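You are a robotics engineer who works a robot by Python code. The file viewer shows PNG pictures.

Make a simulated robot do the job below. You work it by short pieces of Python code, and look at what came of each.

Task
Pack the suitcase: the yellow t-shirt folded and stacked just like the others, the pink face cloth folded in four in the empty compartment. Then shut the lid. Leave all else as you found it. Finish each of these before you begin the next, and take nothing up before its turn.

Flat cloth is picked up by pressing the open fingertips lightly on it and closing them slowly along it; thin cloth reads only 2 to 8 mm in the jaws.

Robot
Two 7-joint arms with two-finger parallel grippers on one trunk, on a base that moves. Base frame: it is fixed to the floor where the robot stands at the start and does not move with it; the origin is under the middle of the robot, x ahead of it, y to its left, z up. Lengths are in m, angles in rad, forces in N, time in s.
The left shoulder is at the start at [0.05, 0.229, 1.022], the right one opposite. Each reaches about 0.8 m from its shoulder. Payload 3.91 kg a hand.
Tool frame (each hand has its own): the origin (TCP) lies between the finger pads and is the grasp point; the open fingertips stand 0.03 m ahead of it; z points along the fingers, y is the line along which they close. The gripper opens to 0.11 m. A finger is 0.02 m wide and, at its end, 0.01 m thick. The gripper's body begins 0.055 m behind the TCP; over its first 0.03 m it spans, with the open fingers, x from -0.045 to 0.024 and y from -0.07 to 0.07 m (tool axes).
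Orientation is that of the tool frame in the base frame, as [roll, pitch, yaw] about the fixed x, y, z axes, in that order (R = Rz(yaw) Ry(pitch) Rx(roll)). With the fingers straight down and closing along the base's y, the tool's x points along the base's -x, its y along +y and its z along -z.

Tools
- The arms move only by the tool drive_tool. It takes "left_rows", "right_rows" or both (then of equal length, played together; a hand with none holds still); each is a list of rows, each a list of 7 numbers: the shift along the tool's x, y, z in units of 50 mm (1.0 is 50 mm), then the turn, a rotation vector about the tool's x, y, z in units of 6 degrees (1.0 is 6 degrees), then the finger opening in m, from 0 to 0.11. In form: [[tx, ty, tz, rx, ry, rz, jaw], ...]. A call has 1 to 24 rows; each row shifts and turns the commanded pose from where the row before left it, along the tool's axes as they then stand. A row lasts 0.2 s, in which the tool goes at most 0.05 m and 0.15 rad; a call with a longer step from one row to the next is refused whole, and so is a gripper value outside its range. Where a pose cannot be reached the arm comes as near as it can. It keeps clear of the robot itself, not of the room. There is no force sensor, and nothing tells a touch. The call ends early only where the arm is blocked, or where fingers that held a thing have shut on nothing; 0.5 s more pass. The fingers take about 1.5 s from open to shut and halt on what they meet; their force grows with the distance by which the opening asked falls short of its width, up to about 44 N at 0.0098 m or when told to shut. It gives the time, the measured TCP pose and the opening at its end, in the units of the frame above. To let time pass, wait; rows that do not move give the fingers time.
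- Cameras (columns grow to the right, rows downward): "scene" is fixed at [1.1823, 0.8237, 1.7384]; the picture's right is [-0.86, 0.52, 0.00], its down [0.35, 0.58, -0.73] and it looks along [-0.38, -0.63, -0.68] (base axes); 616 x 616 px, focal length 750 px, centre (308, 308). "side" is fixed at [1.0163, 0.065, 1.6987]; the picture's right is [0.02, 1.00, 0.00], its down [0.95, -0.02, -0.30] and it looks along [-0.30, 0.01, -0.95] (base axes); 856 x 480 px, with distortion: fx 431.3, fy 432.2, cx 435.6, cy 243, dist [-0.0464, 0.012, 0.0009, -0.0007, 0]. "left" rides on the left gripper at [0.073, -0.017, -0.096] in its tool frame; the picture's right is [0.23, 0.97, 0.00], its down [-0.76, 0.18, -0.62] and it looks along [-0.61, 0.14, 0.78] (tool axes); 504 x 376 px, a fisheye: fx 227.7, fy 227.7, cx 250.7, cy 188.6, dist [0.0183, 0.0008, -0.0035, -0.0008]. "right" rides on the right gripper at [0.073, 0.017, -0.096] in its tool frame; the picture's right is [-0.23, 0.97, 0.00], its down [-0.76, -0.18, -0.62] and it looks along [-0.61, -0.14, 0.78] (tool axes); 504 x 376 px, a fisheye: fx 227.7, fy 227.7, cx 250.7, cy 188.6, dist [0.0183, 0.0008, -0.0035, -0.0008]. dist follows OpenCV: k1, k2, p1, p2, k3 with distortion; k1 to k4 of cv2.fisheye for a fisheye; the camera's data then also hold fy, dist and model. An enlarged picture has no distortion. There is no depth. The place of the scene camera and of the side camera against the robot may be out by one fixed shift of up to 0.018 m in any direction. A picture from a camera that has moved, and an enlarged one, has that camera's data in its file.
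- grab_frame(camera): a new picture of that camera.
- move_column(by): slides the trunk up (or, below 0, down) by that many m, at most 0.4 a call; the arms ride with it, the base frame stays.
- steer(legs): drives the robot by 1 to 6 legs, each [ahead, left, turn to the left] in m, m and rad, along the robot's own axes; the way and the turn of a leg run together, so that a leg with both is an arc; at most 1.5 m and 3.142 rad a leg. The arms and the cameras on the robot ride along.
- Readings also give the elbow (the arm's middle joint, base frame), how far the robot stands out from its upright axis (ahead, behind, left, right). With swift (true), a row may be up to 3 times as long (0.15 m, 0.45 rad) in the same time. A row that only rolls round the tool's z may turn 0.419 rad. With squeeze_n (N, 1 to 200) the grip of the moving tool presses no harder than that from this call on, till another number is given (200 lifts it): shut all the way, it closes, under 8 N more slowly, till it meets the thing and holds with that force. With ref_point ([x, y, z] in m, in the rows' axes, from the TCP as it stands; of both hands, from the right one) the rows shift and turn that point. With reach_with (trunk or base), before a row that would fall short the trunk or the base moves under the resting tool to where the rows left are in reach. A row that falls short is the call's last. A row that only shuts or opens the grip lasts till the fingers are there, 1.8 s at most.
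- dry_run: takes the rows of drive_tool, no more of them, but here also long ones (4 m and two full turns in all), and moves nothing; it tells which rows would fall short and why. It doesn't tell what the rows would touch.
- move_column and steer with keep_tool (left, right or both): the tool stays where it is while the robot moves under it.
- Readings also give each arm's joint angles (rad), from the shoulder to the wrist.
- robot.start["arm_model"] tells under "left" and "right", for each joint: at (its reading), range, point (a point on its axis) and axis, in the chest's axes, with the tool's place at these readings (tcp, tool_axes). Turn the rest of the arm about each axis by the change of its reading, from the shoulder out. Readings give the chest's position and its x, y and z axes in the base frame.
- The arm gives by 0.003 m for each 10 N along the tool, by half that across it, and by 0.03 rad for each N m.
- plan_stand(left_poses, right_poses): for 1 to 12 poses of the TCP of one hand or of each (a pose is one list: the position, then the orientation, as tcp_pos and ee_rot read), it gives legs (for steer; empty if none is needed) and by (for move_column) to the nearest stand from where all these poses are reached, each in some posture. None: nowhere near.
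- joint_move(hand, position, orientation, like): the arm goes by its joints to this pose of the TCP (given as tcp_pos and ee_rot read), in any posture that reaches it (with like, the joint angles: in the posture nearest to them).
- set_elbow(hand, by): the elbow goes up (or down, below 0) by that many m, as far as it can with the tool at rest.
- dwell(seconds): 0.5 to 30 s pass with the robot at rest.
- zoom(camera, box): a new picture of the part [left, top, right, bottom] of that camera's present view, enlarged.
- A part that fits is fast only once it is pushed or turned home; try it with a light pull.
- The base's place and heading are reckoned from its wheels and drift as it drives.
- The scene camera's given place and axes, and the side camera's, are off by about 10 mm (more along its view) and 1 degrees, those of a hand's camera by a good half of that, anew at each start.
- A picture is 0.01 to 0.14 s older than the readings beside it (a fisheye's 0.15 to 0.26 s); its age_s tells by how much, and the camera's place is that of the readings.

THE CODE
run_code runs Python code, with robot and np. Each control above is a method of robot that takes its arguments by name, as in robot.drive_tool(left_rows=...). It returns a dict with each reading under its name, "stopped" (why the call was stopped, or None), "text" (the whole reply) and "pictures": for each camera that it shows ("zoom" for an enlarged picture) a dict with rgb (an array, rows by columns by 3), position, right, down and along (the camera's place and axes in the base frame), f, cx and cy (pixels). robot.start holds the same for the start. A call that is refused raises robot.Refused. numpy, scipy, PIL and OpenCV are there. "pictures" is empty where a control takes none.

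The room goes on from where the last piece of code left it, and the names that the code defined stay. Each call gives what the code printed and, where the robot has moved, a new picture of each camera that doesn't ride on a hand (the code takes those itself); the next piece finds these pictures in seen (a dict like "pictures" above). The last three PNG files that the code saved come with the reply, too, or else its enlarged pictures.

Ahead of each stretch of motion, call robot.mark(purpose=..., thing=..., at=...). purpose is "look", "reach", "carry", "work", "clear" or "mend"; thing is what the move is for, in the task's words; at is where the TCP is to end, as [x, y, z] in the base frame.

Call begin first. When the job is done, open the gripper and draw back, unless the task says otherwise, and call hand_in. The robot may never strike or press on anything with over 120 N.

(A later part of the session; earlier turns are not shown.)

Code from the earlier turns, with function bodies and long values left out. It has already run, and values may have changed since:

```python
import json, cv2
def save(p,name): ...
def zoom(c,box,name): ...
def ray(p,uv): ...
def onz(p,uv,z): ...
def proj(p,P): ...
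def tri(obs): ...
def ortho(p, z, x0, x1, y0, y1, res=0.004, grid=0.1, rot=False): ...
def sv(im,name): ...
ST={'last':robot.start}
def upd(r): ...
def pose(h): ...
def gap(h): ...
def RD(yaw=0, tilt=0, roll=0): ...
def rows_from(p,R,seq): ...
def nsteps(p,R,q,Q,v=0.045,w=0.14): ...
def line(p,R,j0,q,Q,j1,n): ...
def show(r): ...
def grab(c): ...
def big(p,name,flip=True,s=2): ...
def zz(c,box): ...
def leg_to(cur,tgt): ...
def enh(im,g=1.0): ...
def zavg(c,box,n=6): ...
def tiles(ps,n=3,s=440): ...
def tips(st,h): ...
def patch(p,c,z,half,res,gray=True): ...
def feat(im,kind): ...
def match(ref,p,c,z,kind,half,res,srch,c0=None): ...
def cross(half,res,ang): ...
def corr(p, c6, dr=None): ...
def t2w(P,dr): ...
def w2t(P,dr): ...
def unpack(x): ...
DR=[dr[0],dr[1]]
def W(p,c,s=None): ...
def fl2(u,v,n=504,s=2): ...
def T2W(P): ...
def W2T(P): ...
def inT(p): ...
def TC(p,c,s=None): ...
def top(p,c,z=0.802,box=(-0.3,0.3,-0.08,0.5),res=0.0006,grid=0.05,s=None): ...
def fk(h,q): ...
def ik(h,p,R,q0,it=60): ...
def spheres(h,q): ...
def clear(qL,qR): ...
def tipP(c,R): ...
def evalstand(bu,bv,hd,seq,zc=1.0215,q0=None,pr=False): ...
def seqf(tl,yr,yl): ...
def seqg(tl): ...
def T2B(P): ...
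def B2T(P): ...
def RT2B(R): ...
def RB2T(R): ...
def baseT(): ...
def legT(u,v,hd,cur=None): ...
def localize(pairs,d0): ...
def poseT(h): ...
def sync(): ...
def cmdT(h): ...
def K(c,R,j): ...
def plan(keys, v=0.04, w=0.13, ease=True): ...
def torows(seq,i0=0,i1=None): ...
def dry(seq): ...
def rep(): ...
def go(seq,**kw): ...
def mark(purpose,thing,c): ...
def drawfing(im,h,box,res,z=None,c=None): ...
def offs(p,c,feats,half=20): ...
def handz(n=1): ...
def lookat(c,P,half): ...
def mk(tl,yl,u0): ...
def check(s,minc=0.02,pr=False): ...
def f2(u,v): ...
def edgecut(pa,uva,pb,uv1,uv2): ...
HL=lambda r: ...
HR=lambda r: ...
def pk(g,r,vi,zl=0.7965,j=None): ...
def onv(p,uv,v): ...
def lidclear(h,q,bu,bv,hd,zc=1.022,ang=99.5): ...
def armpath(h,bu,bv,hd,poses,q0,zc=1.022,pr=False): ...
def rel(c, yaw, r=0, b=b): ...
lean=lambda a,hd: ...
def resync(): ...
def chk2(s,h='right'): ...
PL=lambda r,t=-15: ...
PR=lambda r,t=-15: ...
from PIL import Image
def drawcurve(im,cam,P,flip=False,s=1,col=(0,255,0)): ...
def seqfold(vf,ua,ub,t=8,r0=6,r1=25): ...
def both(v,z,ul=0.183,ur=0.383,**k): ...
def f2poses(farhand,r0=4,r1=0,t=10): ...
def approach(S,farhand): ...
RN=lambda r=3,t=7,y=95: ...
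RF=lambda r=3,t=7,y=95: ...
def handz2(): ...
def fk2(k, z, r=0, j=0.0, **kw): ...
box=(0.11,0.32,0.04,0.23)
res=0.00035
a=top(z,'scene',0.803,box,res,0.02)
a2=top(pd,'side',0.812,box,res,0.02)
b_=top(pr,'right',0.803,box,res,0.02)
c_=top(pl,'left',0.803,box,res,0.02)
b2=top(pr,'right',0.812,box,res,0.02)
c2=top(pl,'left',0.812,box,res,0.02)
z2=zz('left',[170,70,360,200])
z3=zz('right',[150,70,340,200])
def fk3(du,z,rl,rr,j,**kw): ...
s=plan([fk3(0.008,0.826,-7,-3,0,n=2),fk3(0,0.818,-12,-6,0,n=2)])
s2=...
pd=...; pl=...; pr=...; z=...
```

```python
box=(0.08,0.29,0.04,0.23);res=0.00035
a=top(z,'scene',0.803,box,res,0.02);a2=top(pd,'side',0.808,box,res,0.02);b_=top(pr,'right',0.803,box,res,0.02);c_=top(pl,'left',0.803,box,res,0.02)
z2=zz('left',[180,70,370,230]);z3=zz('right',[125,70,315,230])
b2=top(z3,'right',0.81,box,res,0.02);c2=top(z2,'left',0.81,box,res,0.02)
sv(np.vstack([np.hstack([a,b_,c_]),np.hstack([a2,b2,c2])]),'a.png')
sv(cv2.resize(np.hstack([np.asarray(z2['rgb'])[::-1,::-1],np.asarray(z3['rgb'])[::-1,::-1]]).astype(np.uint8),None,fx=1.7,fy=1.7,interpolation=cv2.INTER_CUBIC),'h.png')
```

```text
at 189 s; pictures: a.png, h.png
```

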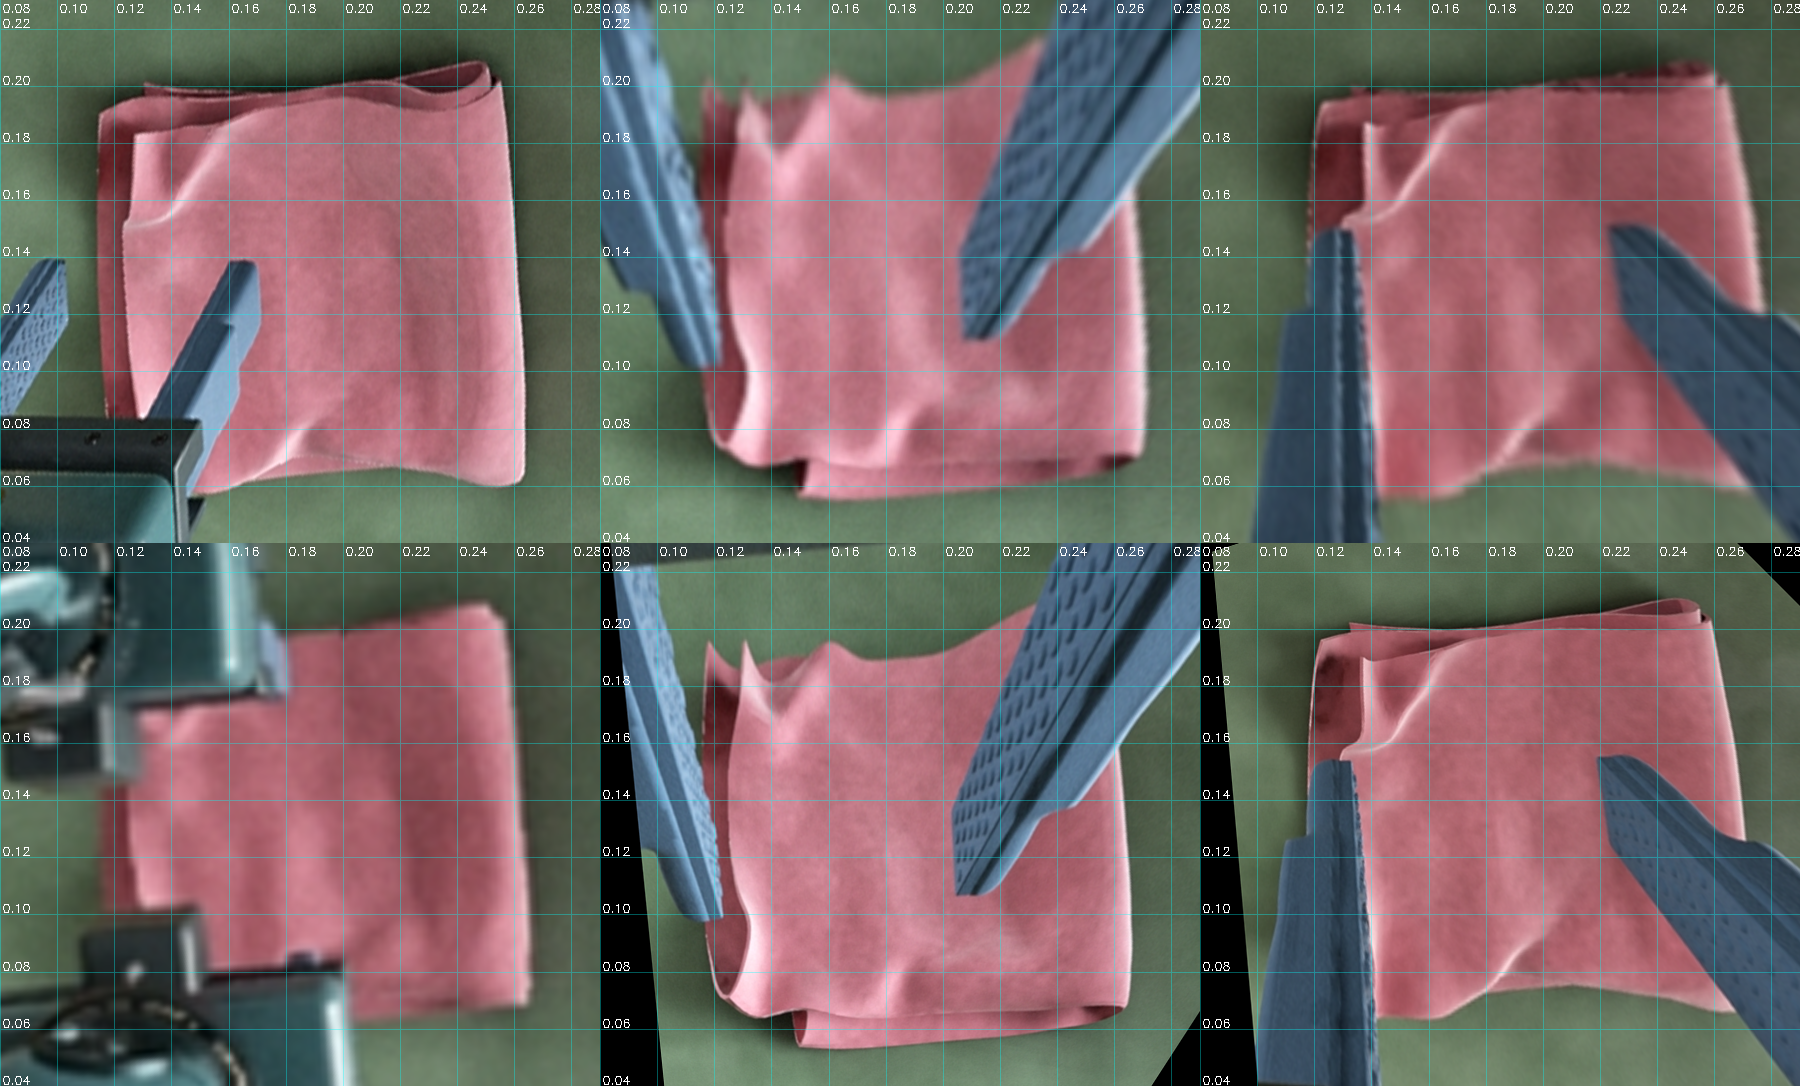

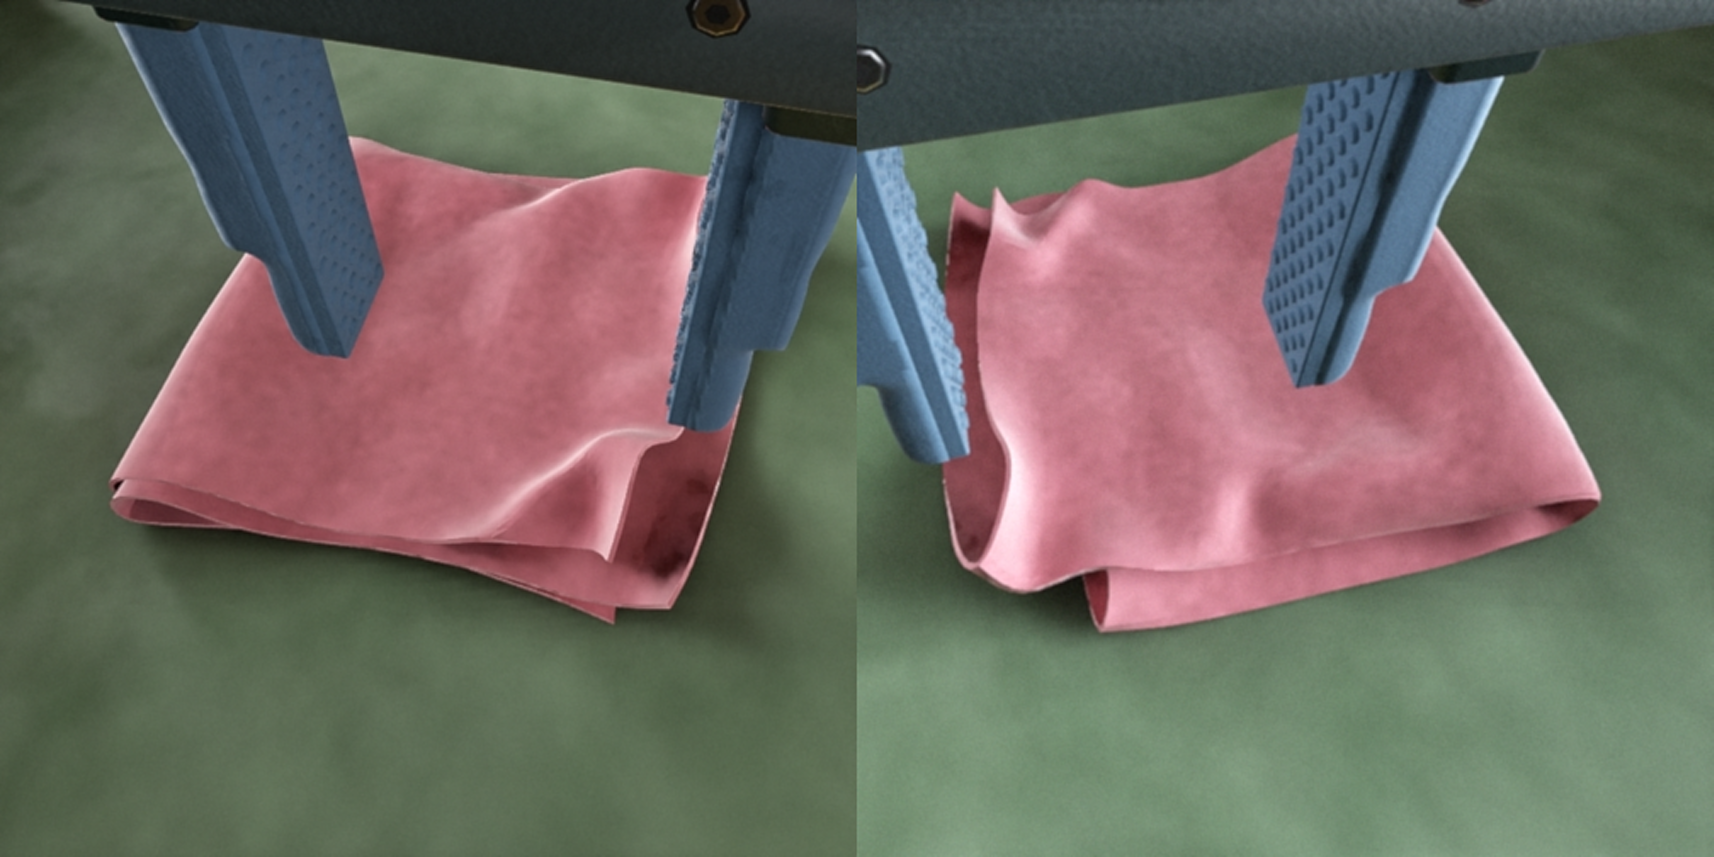

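```python
print(B2T([1.8,-1.35,0]),B2T([1.95,-0.97,0]))
print(ST['last']['text'][:1500])
print([k for k in ST['last']]); print(DR)
```

```text
[ 1.1254 -1.2534  0.    ] [ 1.2623 -0.8685  0.    ]
t: 188.8
left_tcp_pos: [0.8729, 0.1197, 0.895]
left_ee_rot: [3.004, 0.12, 1.621]
left_finger_gap: 0.0558
left_joint angles: [1.808, 0.703, -1.726, 1.559, -1.215, 1.518, 1.016]
left_elbow: [0.6108, -0.0467, 1.0781]
right_tcp_pos: [0.8794, 0.0083, 0.8953]
right_ee_rot: [-3.142, 0.124, -1.511]
right_finger_gap: 0.0564
right_joint angles: [1.946, -0.209, -1.749, 1.401, -1.283, 1.37, -1.756]
right_elbow: [1.1711, -0.0769, 1.1289]
left joints allow a turn about the tool's z of: [4.014, -2.094]
right joints allow a turn about the tool's z of: [3.491, -1.222]
trunk travel left (down, up): [-0.242, 0.261]
robot x, y, heading: [0.9899, -0.3858, 1.452]
stands out: [0.6, 0.3, 0.48, 0.3]
chest position: [0.9882, -0.3873, 1.0223]
chest axes: [[0.1188, 0.9929, -0.0001], [-0.9929, 0.1188, -0.0002], [-0.0001, 0.0001, 1.0]]
['stopped', 'text', 't', 'left_tcp_pos', 'left_ee_rot', 'left_finger_gap', 'left_joint angles', 'left_elbow', 'right_tcp_pos', 'right_ee_rot', 'right_finger_gap', 'right_joint angles', 'right_elbow', "left joints allow a turn about the tool's z of", "right joints allow a turn about the tool's z of", 'trunk travel left (down, up)', 'robot x, y, heading', 'stands out', 'chest position', 'chest axes', 'pictures']
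[array([0., 0., 0.]), array([ 0.0082,  0.0024, -0.0141]), array([ 0.0132,  0.0001, -0.0234])]
at 189 s; pictures: none, as the robot has not moved
```

```python
def lidpose(ang,vv,r=0.257,dev=0,yawo=0):
    t=np.radians(ang);e1=np.array([-np.cos(t),0,np.sin(t)]);e2=np.array([np.sin(t),0,np.cos(t)])
    return np.array([0.824,vv,0.863])+r*e1+0.02*e2,e1,e2
q0=np.array(ST['last']['left_joint angles'])
out=[]
for bu in(0.5,0.58,0.66,0.74):
  for hd in(55,65,75,85):
    row=[]
    for t in(-10,-16,-22):
        P=[([0.55,0.25,1.0],RD(270,t,0)),([0.61,0.36,0.99],RD(270,t,0)),([0.615,0.36,0.93],RD(270,t,0)),([0.67,0.36,0.87],RD(270,t,0)),([0.725,0.36,0.825],RD(270,t,-3)),([0.745,0.36,0.86],RD(270,t,-3))]
        ev,q=armpath('left',bu,-0.32,hd,[(np.array(c),R) for c,R in P],q0)
        row.append(ev[:3].round(3))
    print(bu,hd,*row)
```

```text
0.5 55 [ 0.117 -0.03   0.065] [0.001 0.015 0.131] [0.    0.013 0.579]
0.5 65 [0.061 0.039 0.065] [ 0.134 -0.009  0.065] [0.138 0.003 0.161]
0.5 75 [0.241 0.09  0.065] [0.256 0.099 0.065] [0.173 0.082 0.065]
0.5 85 [0.249 0.18  0.065] [0.155 0.141 0.341] [0.167 0.142 0.195]
0.58 55 [0.    0.014 0.779] [0.    0.014 0.948] [0.    0.013 1.084]
0.58 65 [0.025 0.006 0.188] [0.    0.014 0.488] [0.    0.013 0.733]
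0.58 75 [0.113 0.068 0.131] [0.071 0.018 0.065] [0.023 0.027 0.21 ]
0.58 85 [0.198 0.084 0.065] [0.131 0.111 0.065] [0.099 0.086 0.219]
0.66 55 [0.    0.014 1.126] [0.    0.014 1.255] [0.    0.013 1.369]
0.66 65 [0.    0.014 0.807] [0.    0.014 0.98 ] [0.    0.013 1.121]
0.66 75 [0.024 0.003 0.065] [0.    0.014 0.556] [0.    0.013 0.789]
0.66 85 [0.166 0.041 0.131] [0.052 0.038 0.065] [0.009 0.017 0.294]
0.74 55 [0.019 0.014 1.327] [0.007 0.014 1.452] [0.    0.013 1.559]
0.74 65 [0.    0.014 1.092] [0.    0.014 1.232] [0.    0.013 1.355]
0.74 75 [0.    0.014 0.752] [0.    0.014 0.947] [0.    0.013 1.101]
0.74 85 [0.017 0.02  0.131] [0.    0.014 0.483] [0.    0.013 0.759]
at 189 s; pictures: none, as the robot has not moved
```

```python
RP=lambda r=3,t=-12,y=94:RD(y+180,t,-r)
s=plan([dict(left=K([0.185,0.185,0.868],RF(-3,5),0.046),right=K([0.26,0.01,0.91],RD(93,5,0),0.056),n=3),
        dict(left=K([0.225,0.160,0.86],RP(1,-4),0.042),right=K([0.40,-0.07,0.955],RD(90,3,0),0.056),n=4),
        dict(left=K([0.244,0.136,0.832],RP(3,-12),0.040),right=K([0.53,-0.13,0.975],RD(85,0,0),0.056),n=4)])
if check(s,0.015):
    mark('reach','pink face cloth',[0.244,0.136,0.803]);go(s)
    pr=grab('right');pl=grab('left');ps=grab('scene')
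    box=(0.18,0.30,0.05,0.22);res=0.00025
    z2=zz('left',[195,70,345,220])
    sv(np.hstack([drawfing(top(z2,'left',0.808,box,res,0.02),'left',box,res),cv2.resize(np.asarray(z2['rgb'])[::-1,::-1].astype(np.uint8),(680,680))]),'a.png');big(pr,'r.png')
```

```text
13 rows; model err/arm clear/body clear/q4 [0.0019 0.0476 0.0134 1.5209] every row is in reach
t 192.1 stopped None chest z 1.0226
  left tip [0.2444 0.1362 0.8326] err [0.4 0.2 0.6] rot err [-0.1 -0.2 -0.2] gap 0.0399 elb [-0.031  0.036  1.108] q [1.892, 0.431, -1.857, 1.859, -1.543, 1.393, 1.559]
  right tip [ 0.5295 -0.1303  0.9754] err [-0.5 -0.3  0.4] rot err [ 0.2 -0.1  0.4] gap 0.0564 elb [ 0.804 -0.219  1.109] q [2.297, 1.21, -1.459, 2.485, -0.771, 1.815, -1.751]
at 192 s; pictures: scene, side, a.png, r.png
```

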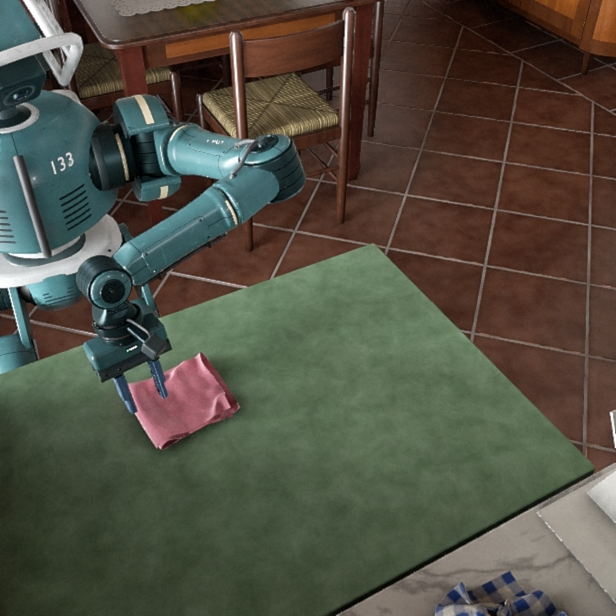

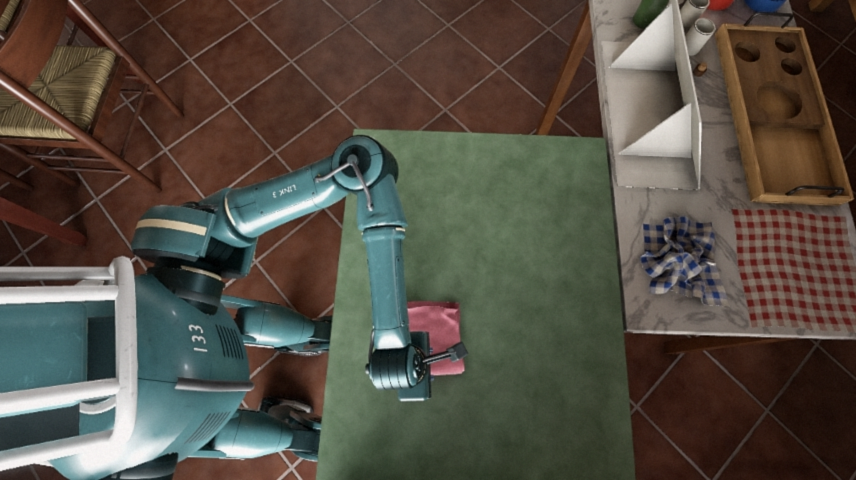

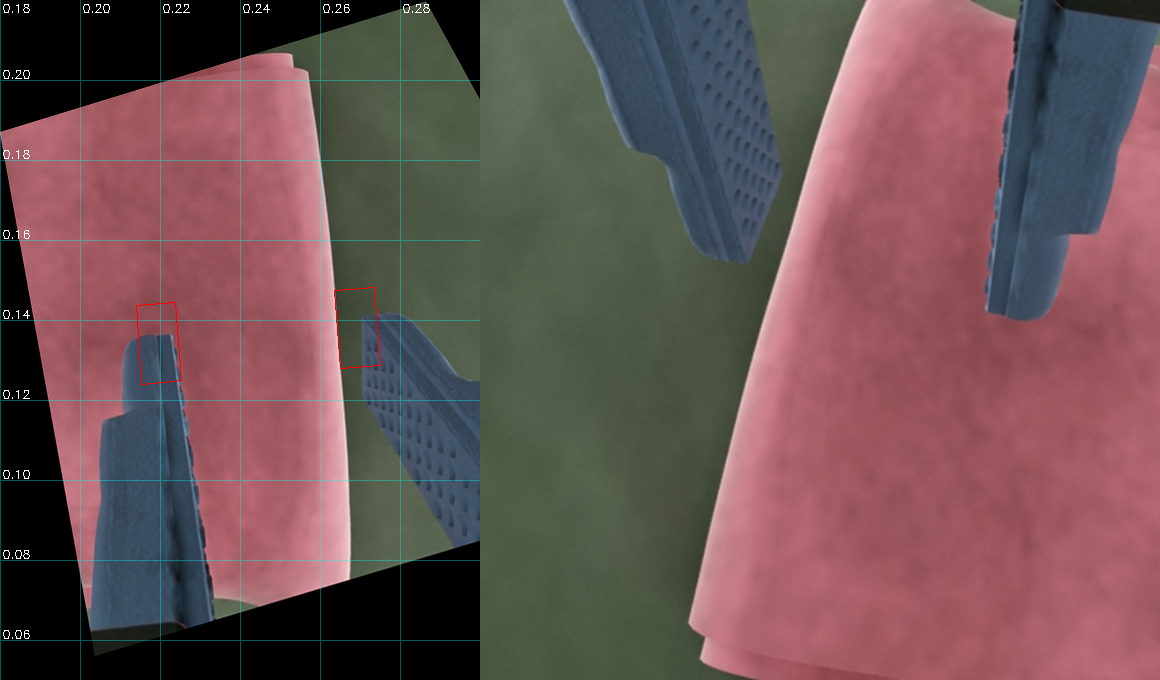

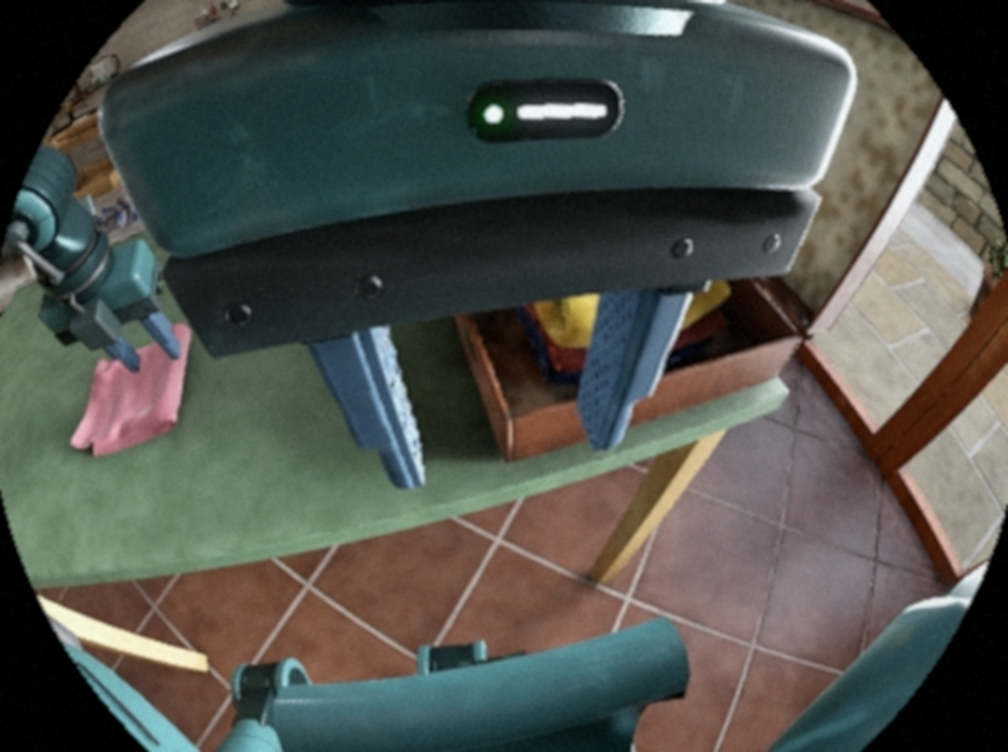

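```python
d=np.array([np.cos(np.radians(4)),np.sin(np.radians(4)),0]);Lp=np.array([0.247,0.136,0.802])
s=plan([dict(left=K(Lp+[0,0,0.008],RP(3),0.040),n=1),dict(left=K(Lp,RP(3),0.040),n=2),dict(left=K(Lp-0.010*d,RP(3),0.020),n=5)])
go(s)
def lz(box=(175,60,345,230),s=900):
    z2=zz('left',list(box));return cv2.resize(np.asarray(z2['rgb'])[::-1,::-1].astype(np.uint8),(s,s),interpolation=cv2.INTER_CUBIC)
def sz(box=(90,320,260,490),s=900):
    z2=zz('scene',list(box));return cv2.resize(np.asarray(z2['rgb']).astype(np.uint8),(s,s),interpolation=cv2.INTER_CUBIC)
sv(np.hstack([lz(),sz()]),'a.png')
```

```text
t 193.9 stopped None chest z 1.0227
  left tip [0.2384 0.1353 0.8038] err [1.4 0.  1.8] rot err [ 0.1 -0.3 -0.2] gap 0.0204 elb [-0.035  0.039  1.094] q [1.841, 0.443, -1.894, 1.88, -1.609, 1.351, 1.581]
  right tip [ 0.5297 -0.1305  0.9755] err [-0.3 -0.5  0.5] rot err [ 0.1 -0.2  0.2] gap 0.0564 elb [ 0.804 -0.219  1.109] q [2.297, 1.21, -1.459, 2.485, -0.771, 1.817, -1.749]
at 194 s; pictures: scene, side, a.png
```

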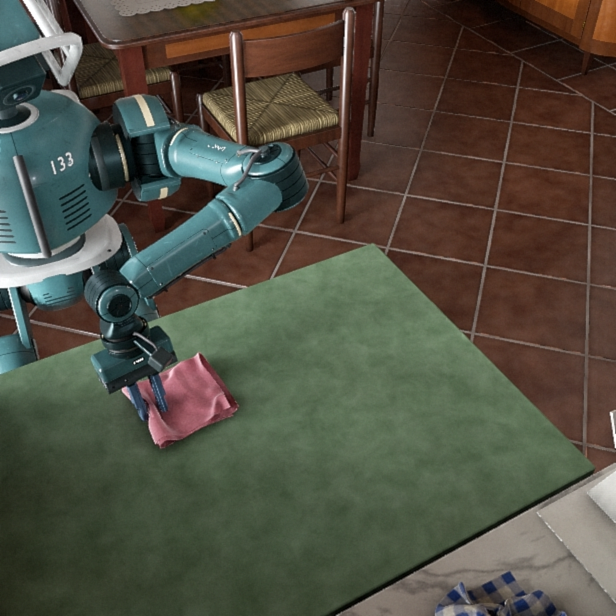

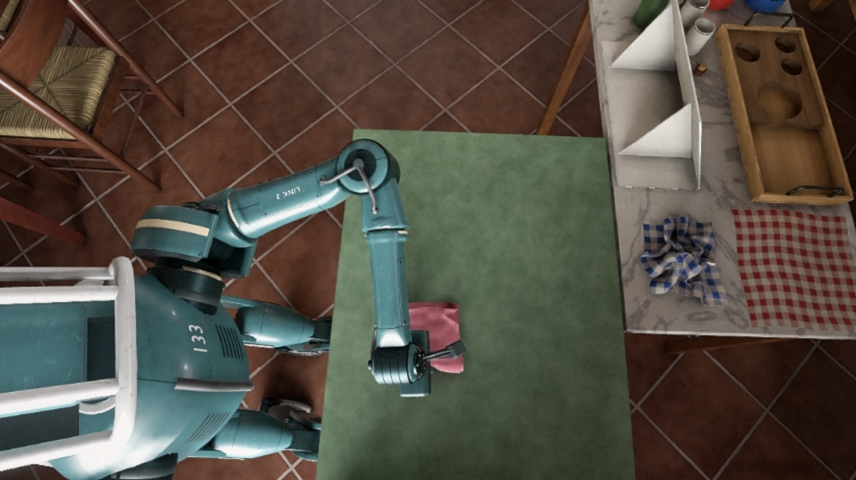

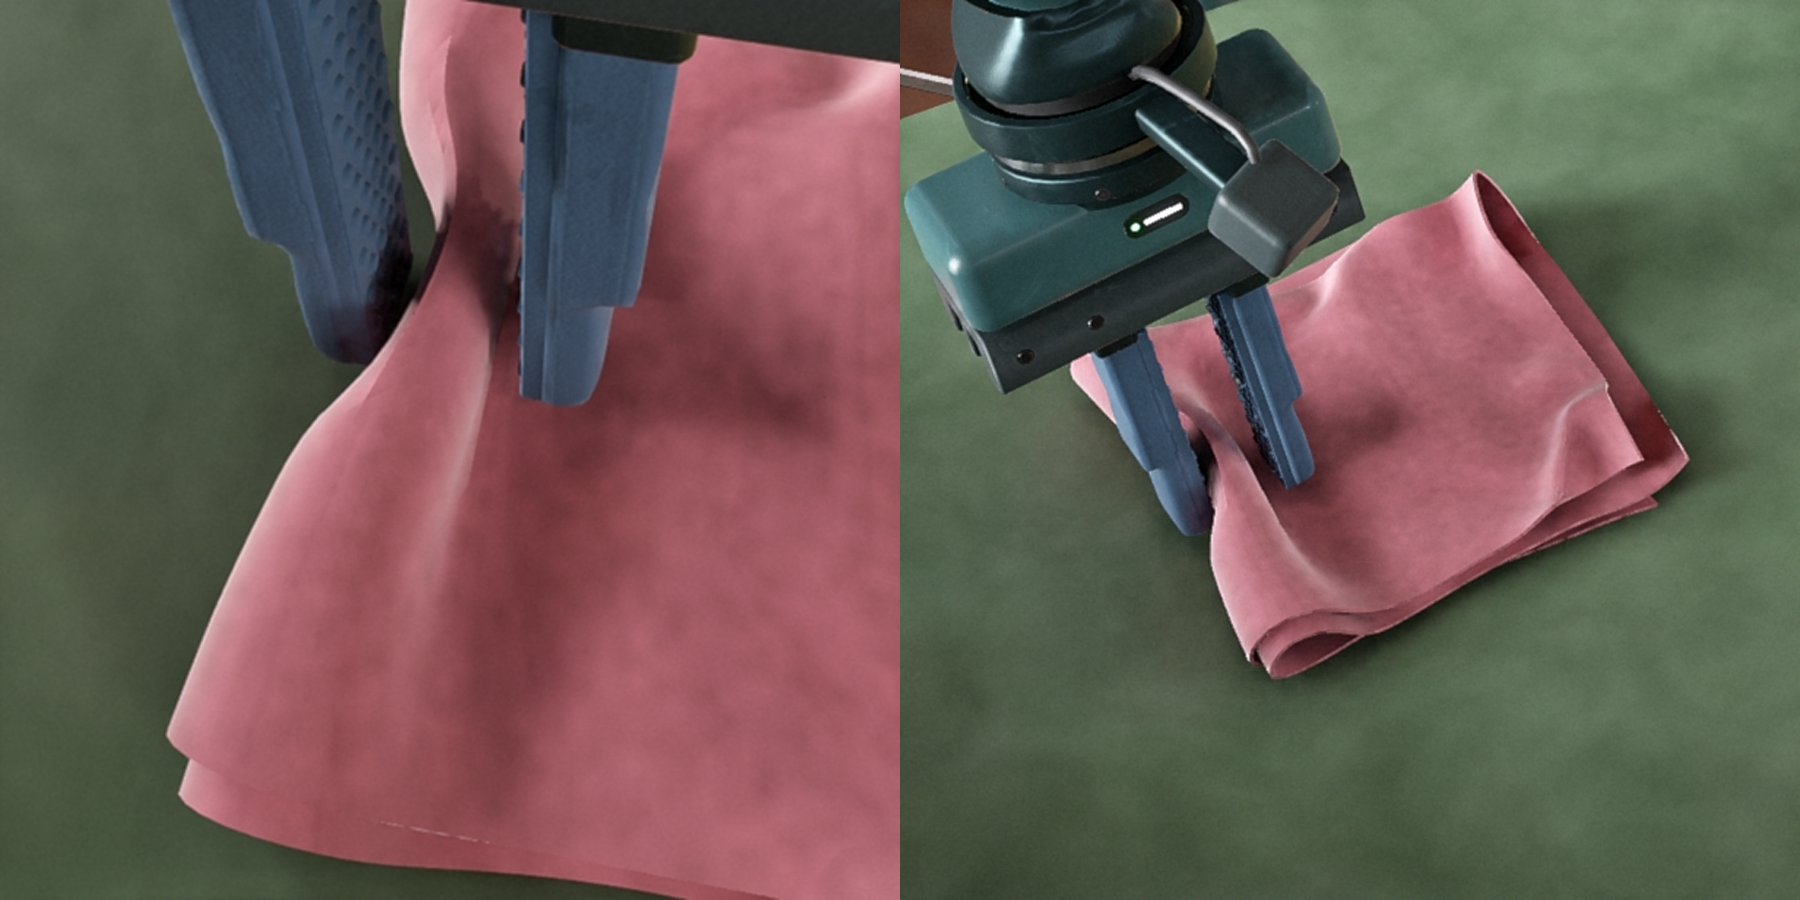

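```python
s=plan([dict(left=K(Lp-0.014*d+[0,0,0.0005],RP(3),0.0),n=4)])
go(s)
sv(np.hstack([lz(),sz()]),'a.png')
```

```text
t 195.0 stopped None chest z 1.0226
  left tip [0.2343 0.1355 0.8042] err [1.2 0.5 1.7] rot err [ 0.1 -0.4  0.2] gap 0.0063 elb [-0.038  0.037  1.094] q [1.843, 0.457, -1.895, 1.888, -1.611, 1.351, 1.585]
  right tip [ 0.5297 -0.1306  0.9755] err [-0.3 -0.6  0.5] rot err [ 0.1 -0.1  0.2] gap 0.0564 elb [ 0.804 -0.219  1.109] q [2.297, 1.21, -1.459, 2.485, -0.771, 1.817, -1.749]
at 195 s; pictures: scene, side, a.png
```

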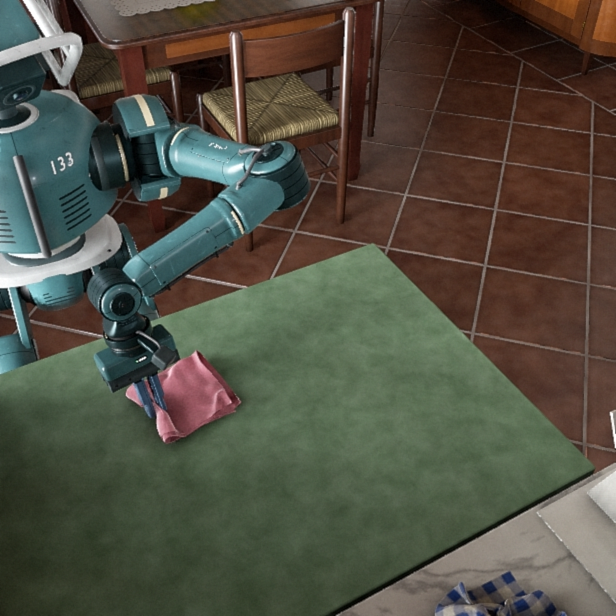

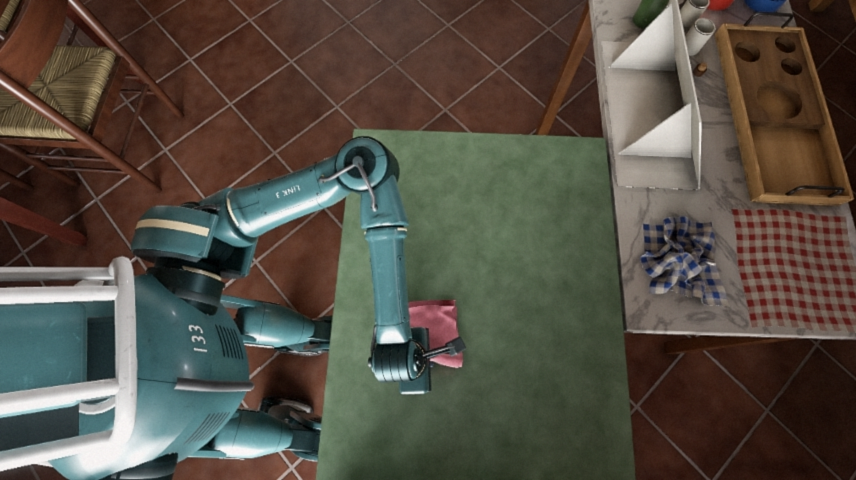

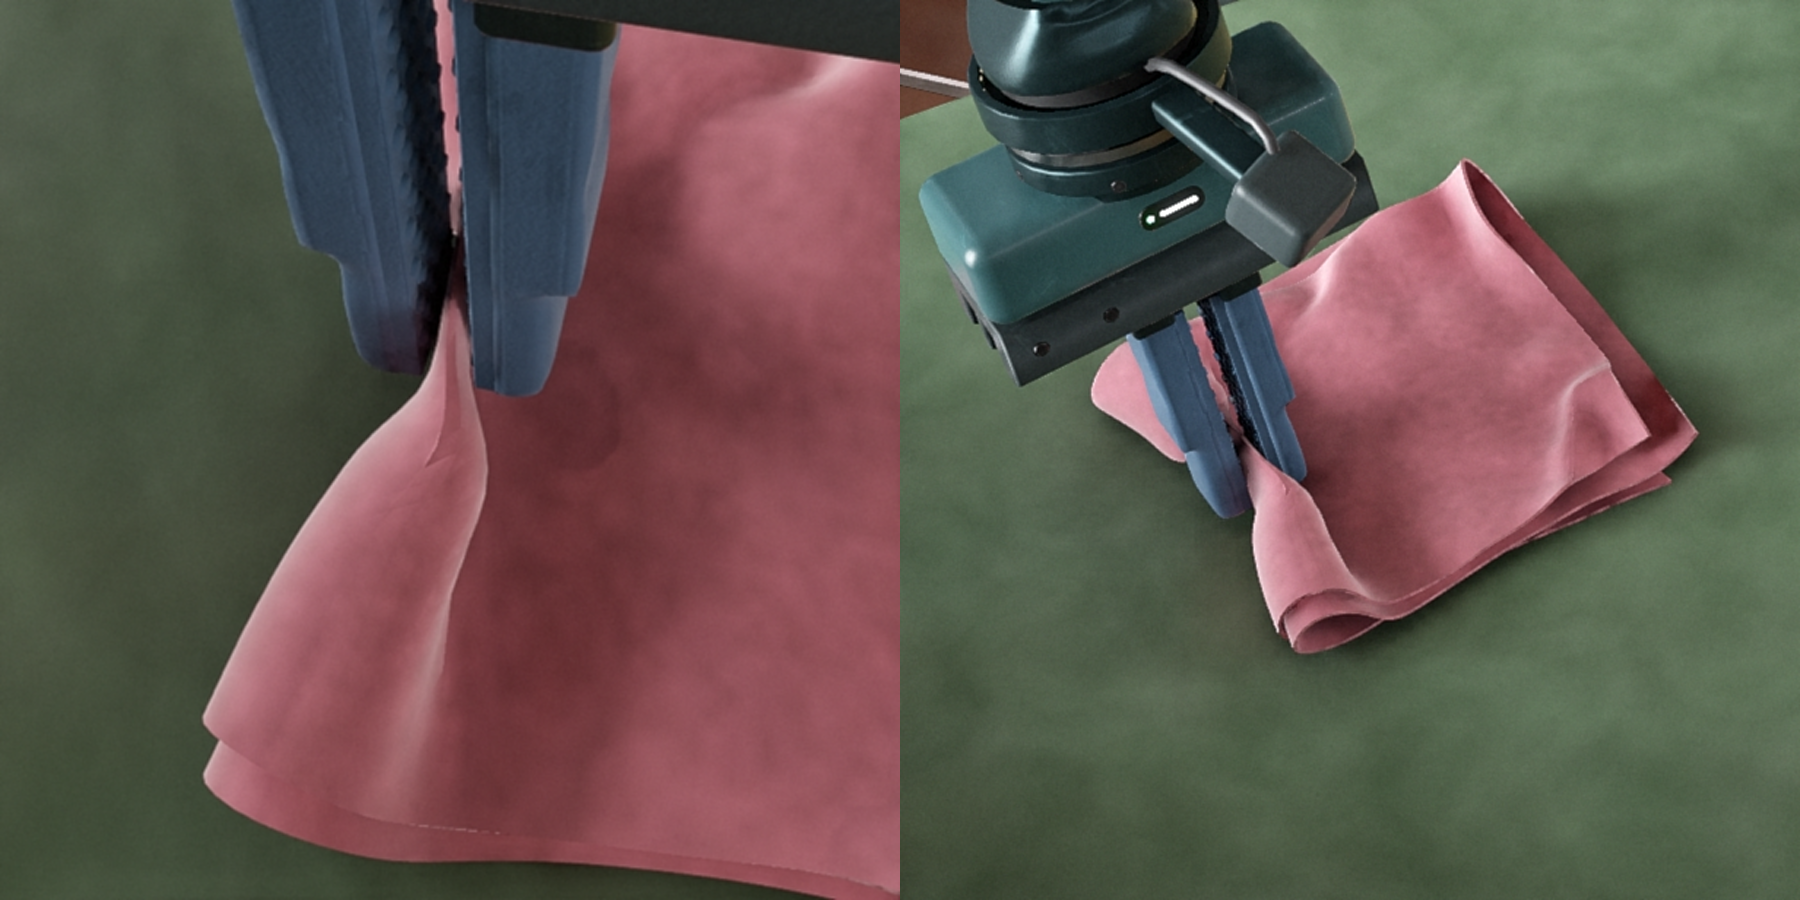

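```python
cr=TC(pr,'right')
for uv in[(880,470),(810,360),(945,585),(600,580),(205,665)]: print(uv,onz(cr,f2(*uv),0.0).round(2))
s=plan([dict(left=K([0.236,0.137,0.83],RP(2,-12),0),n=2),dict(left=K([0.234,0.143,0.89],RP(0,-12),0),n=3),dict(left=K([0.228,0.165,0.96],RP(0,-12,96),0),n=3),dict(left=K([0.222,0.22,1.01],RP(0,-13,100),0),n=3),dict(left=K([0.22,0.27,1.025],RP(0,-14,104),0),n=3)])
if check(s,0.015):
    mark('carry','pink face cloth',[0.22,0.27,1.025]);go(s)
    pr=grab('right');big(pr,'r.png')
    sv(np.hstack([lz((130,30,380,280)),sz((110,310,310,510))]),'a.png')
```

```text
(880, 470) [[ 1.86 -0.12  0.  ]]
(810, 360) [[1.9  0.37 0.  ]]
(945, 585) [[ 1.87 -0.6   0.  ]]
(600, 580) [[ 0.81 -0.04  0.  ]]
(205, 665) [[-0.23 -0.03  0.  ]]
14 rows; model err/arm clear/body clear/q4 [0.0022 0.2436 0.0708 1.087 ] every row is in reach
t 198.3 stopped None chest z 1.0223
  left tip [0.2204 0.27   1.0258] err [0.4 0.  0.8] rot err [-0.2  0.  -0.2] gap 0.0036 elb [0.018 0.023 1.165] q [2.068, 0.265, -1.716, 1.063, -1.365, 1.689, 1.098]
  right tip [ 0.5296 -0.1304  0.9755] err [-0.4 -0.4  0.5] rot err [ 0.1 -0.2  0.2] gap 0.0564 elb [ 0.804 -0.219  1.109] q [2.297, 1.208, -1.459, 2.484, -0.77, 1.817, -1.749]
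at 199 s; pictures: scene, side, r.png, a.png
```

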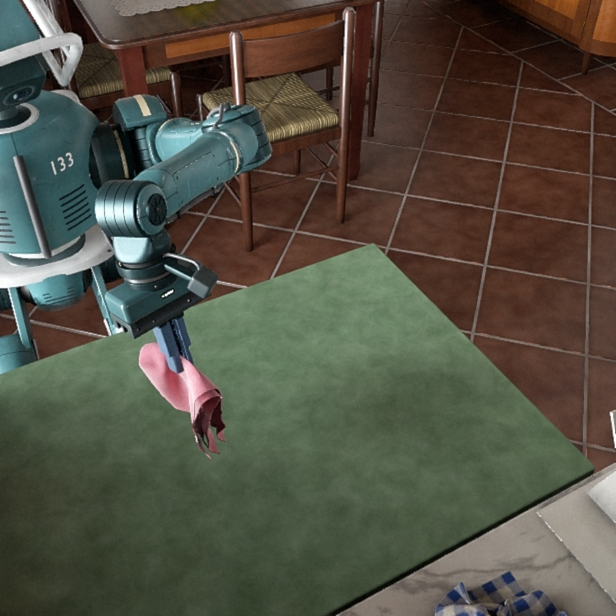

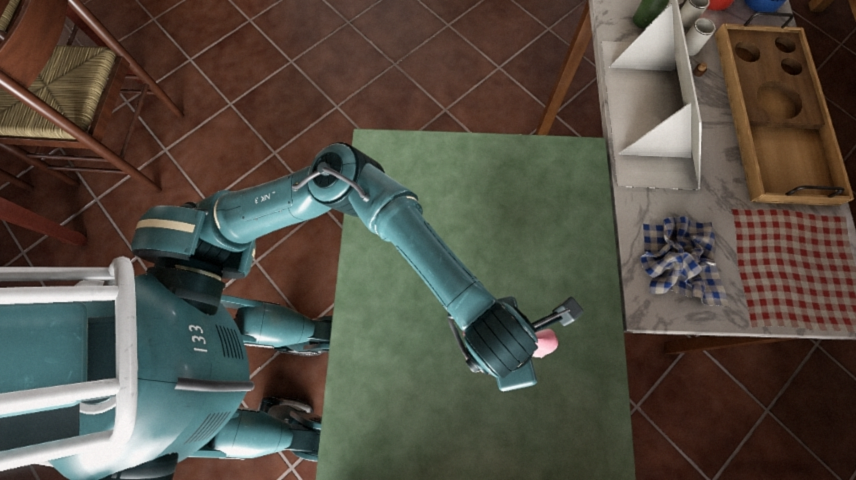

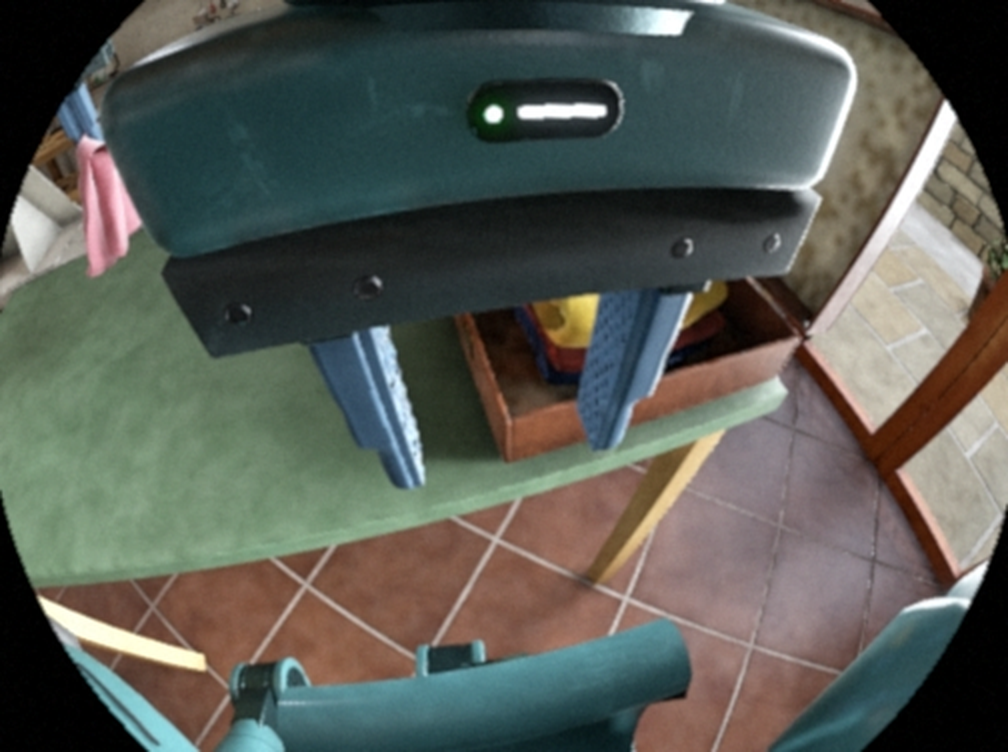

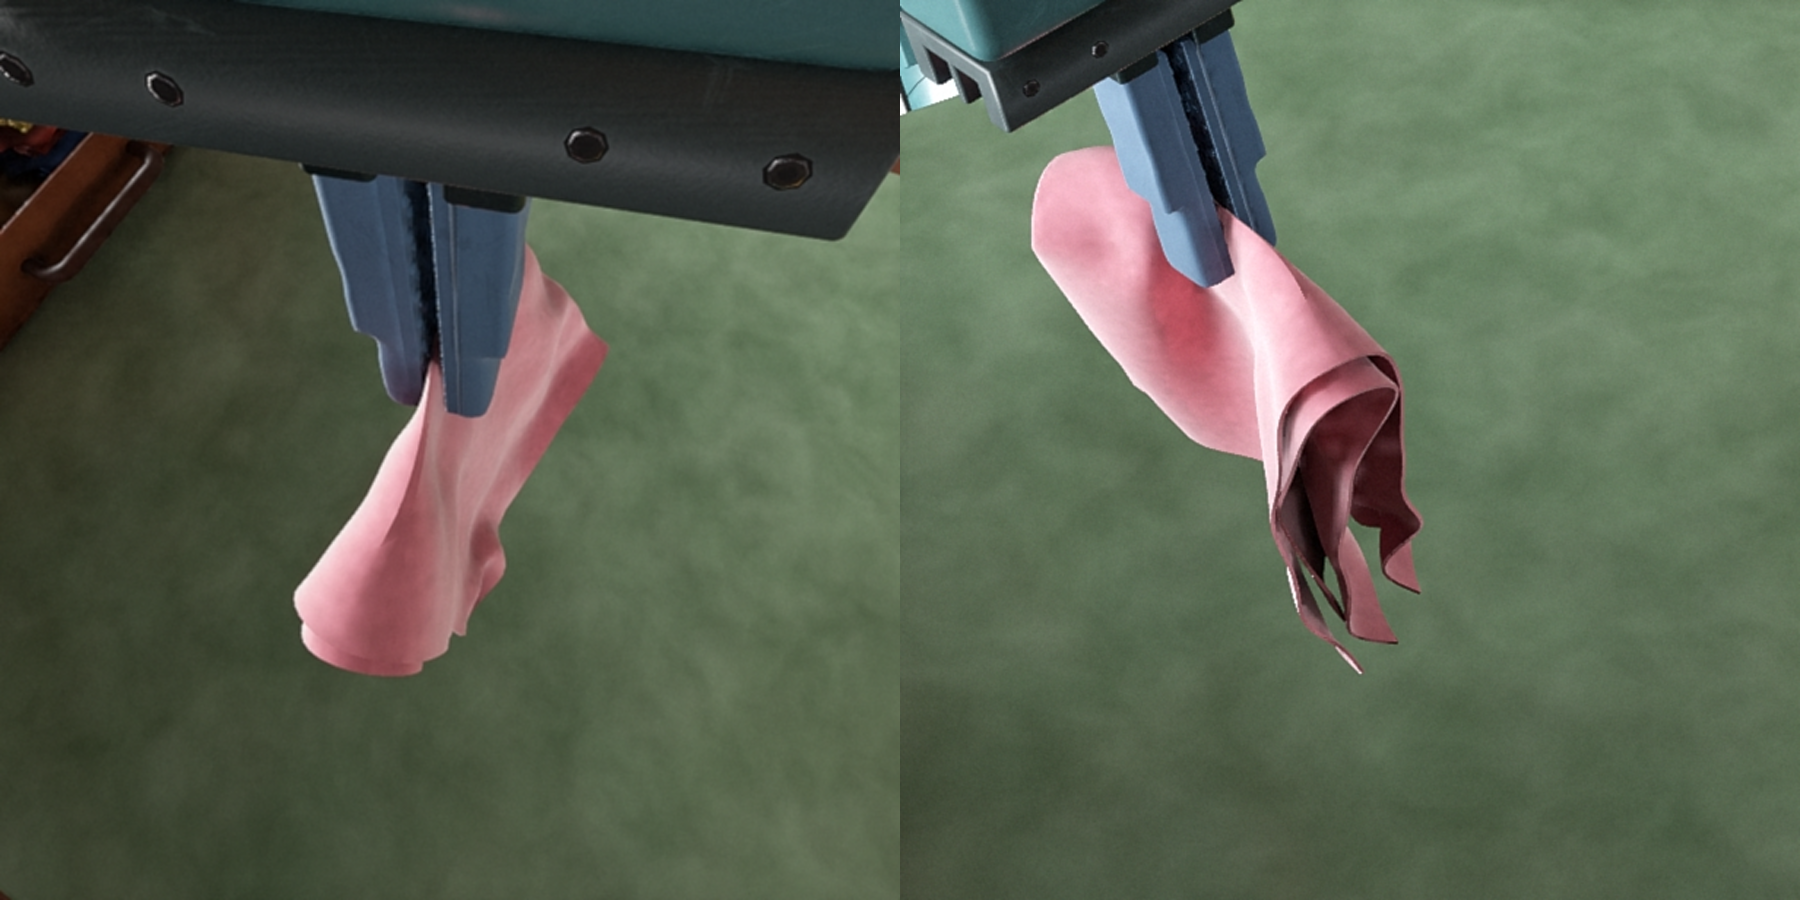

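```python
mark('carry','pink face cloth',[0.563,0.26,1.025])
l1=legT(0.45,-0.32,68);print(l1)
r=upd(robot.steer(legs=[list(map(float,l1))]));print(r['stopped'],baseT());resync();rep()
if not r['stopped']:
    l2=legT(0.62,-0.32,58);print(l2)
    r=upd(robot.steer(legs=[list(map(float,l2))],keep_tool='left'));print(r['stopped'],baseT());resync();rep()
pl=grab('left');pr=grab('right');big(pl,'l.png');big(pr,'r.png')
```

```text
[0.03651453337665511, -0.1638174517780173, -0.2993958753257595]
None (np.float64(0.4418776610567292), np.float64(-0.3197573156206259), np.float64(68.59563978051023))
t 201.2 stopped None chest z 1.0222
  left tip [0.5546 0.2618 1.0257] err [0. 0. 0.] rot err [0. 0. 0.] gap 0.0036 elb [0.29  0.083 1.165] q [2.068, 0.267, -1.716, 1.065, -1.365, 1.689, 1.101]
  right tip [ 0.737  -0.2102  0.9755] err [0. 0. 0.] rot err [0. 0. 0.] gap 0.0564 elb [ 0.974 -0.373  1.109] q [2.297, 1.21, -1.459, 2.484, -0.77, 1.817, -1.749]
[0.07993685954713081, -0.15946253488092998, -0.18492880052519256]
None (np.float64(0.618862268869874), np.float64(-0.31920180033970463), np.float64(57.652145893511495))
t 205.4 stopped None chest z 1.022
  left tip [0.5534 0.2641 1.0257] err [0. 0. 0.] rot err [0. 0. 0.] gap 0.0036 elb [0.299 0.097 1.121] q [2.241, 1.079, -1.744, 1.682, -1.431, 1.845, 1.084]
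  right tip [ 0.9266 -0.2662  0.9755] err [0. 0. 0.] rot err [0. 0. 0.] gap 0.0564 elb [ 1.129 -0.471  1.109] q [2.297, 1.21, -1.459, 2.484, -0.77, 1.817, -1.749]
at 205 s; pictures: scene, side, l.png, r.png
```

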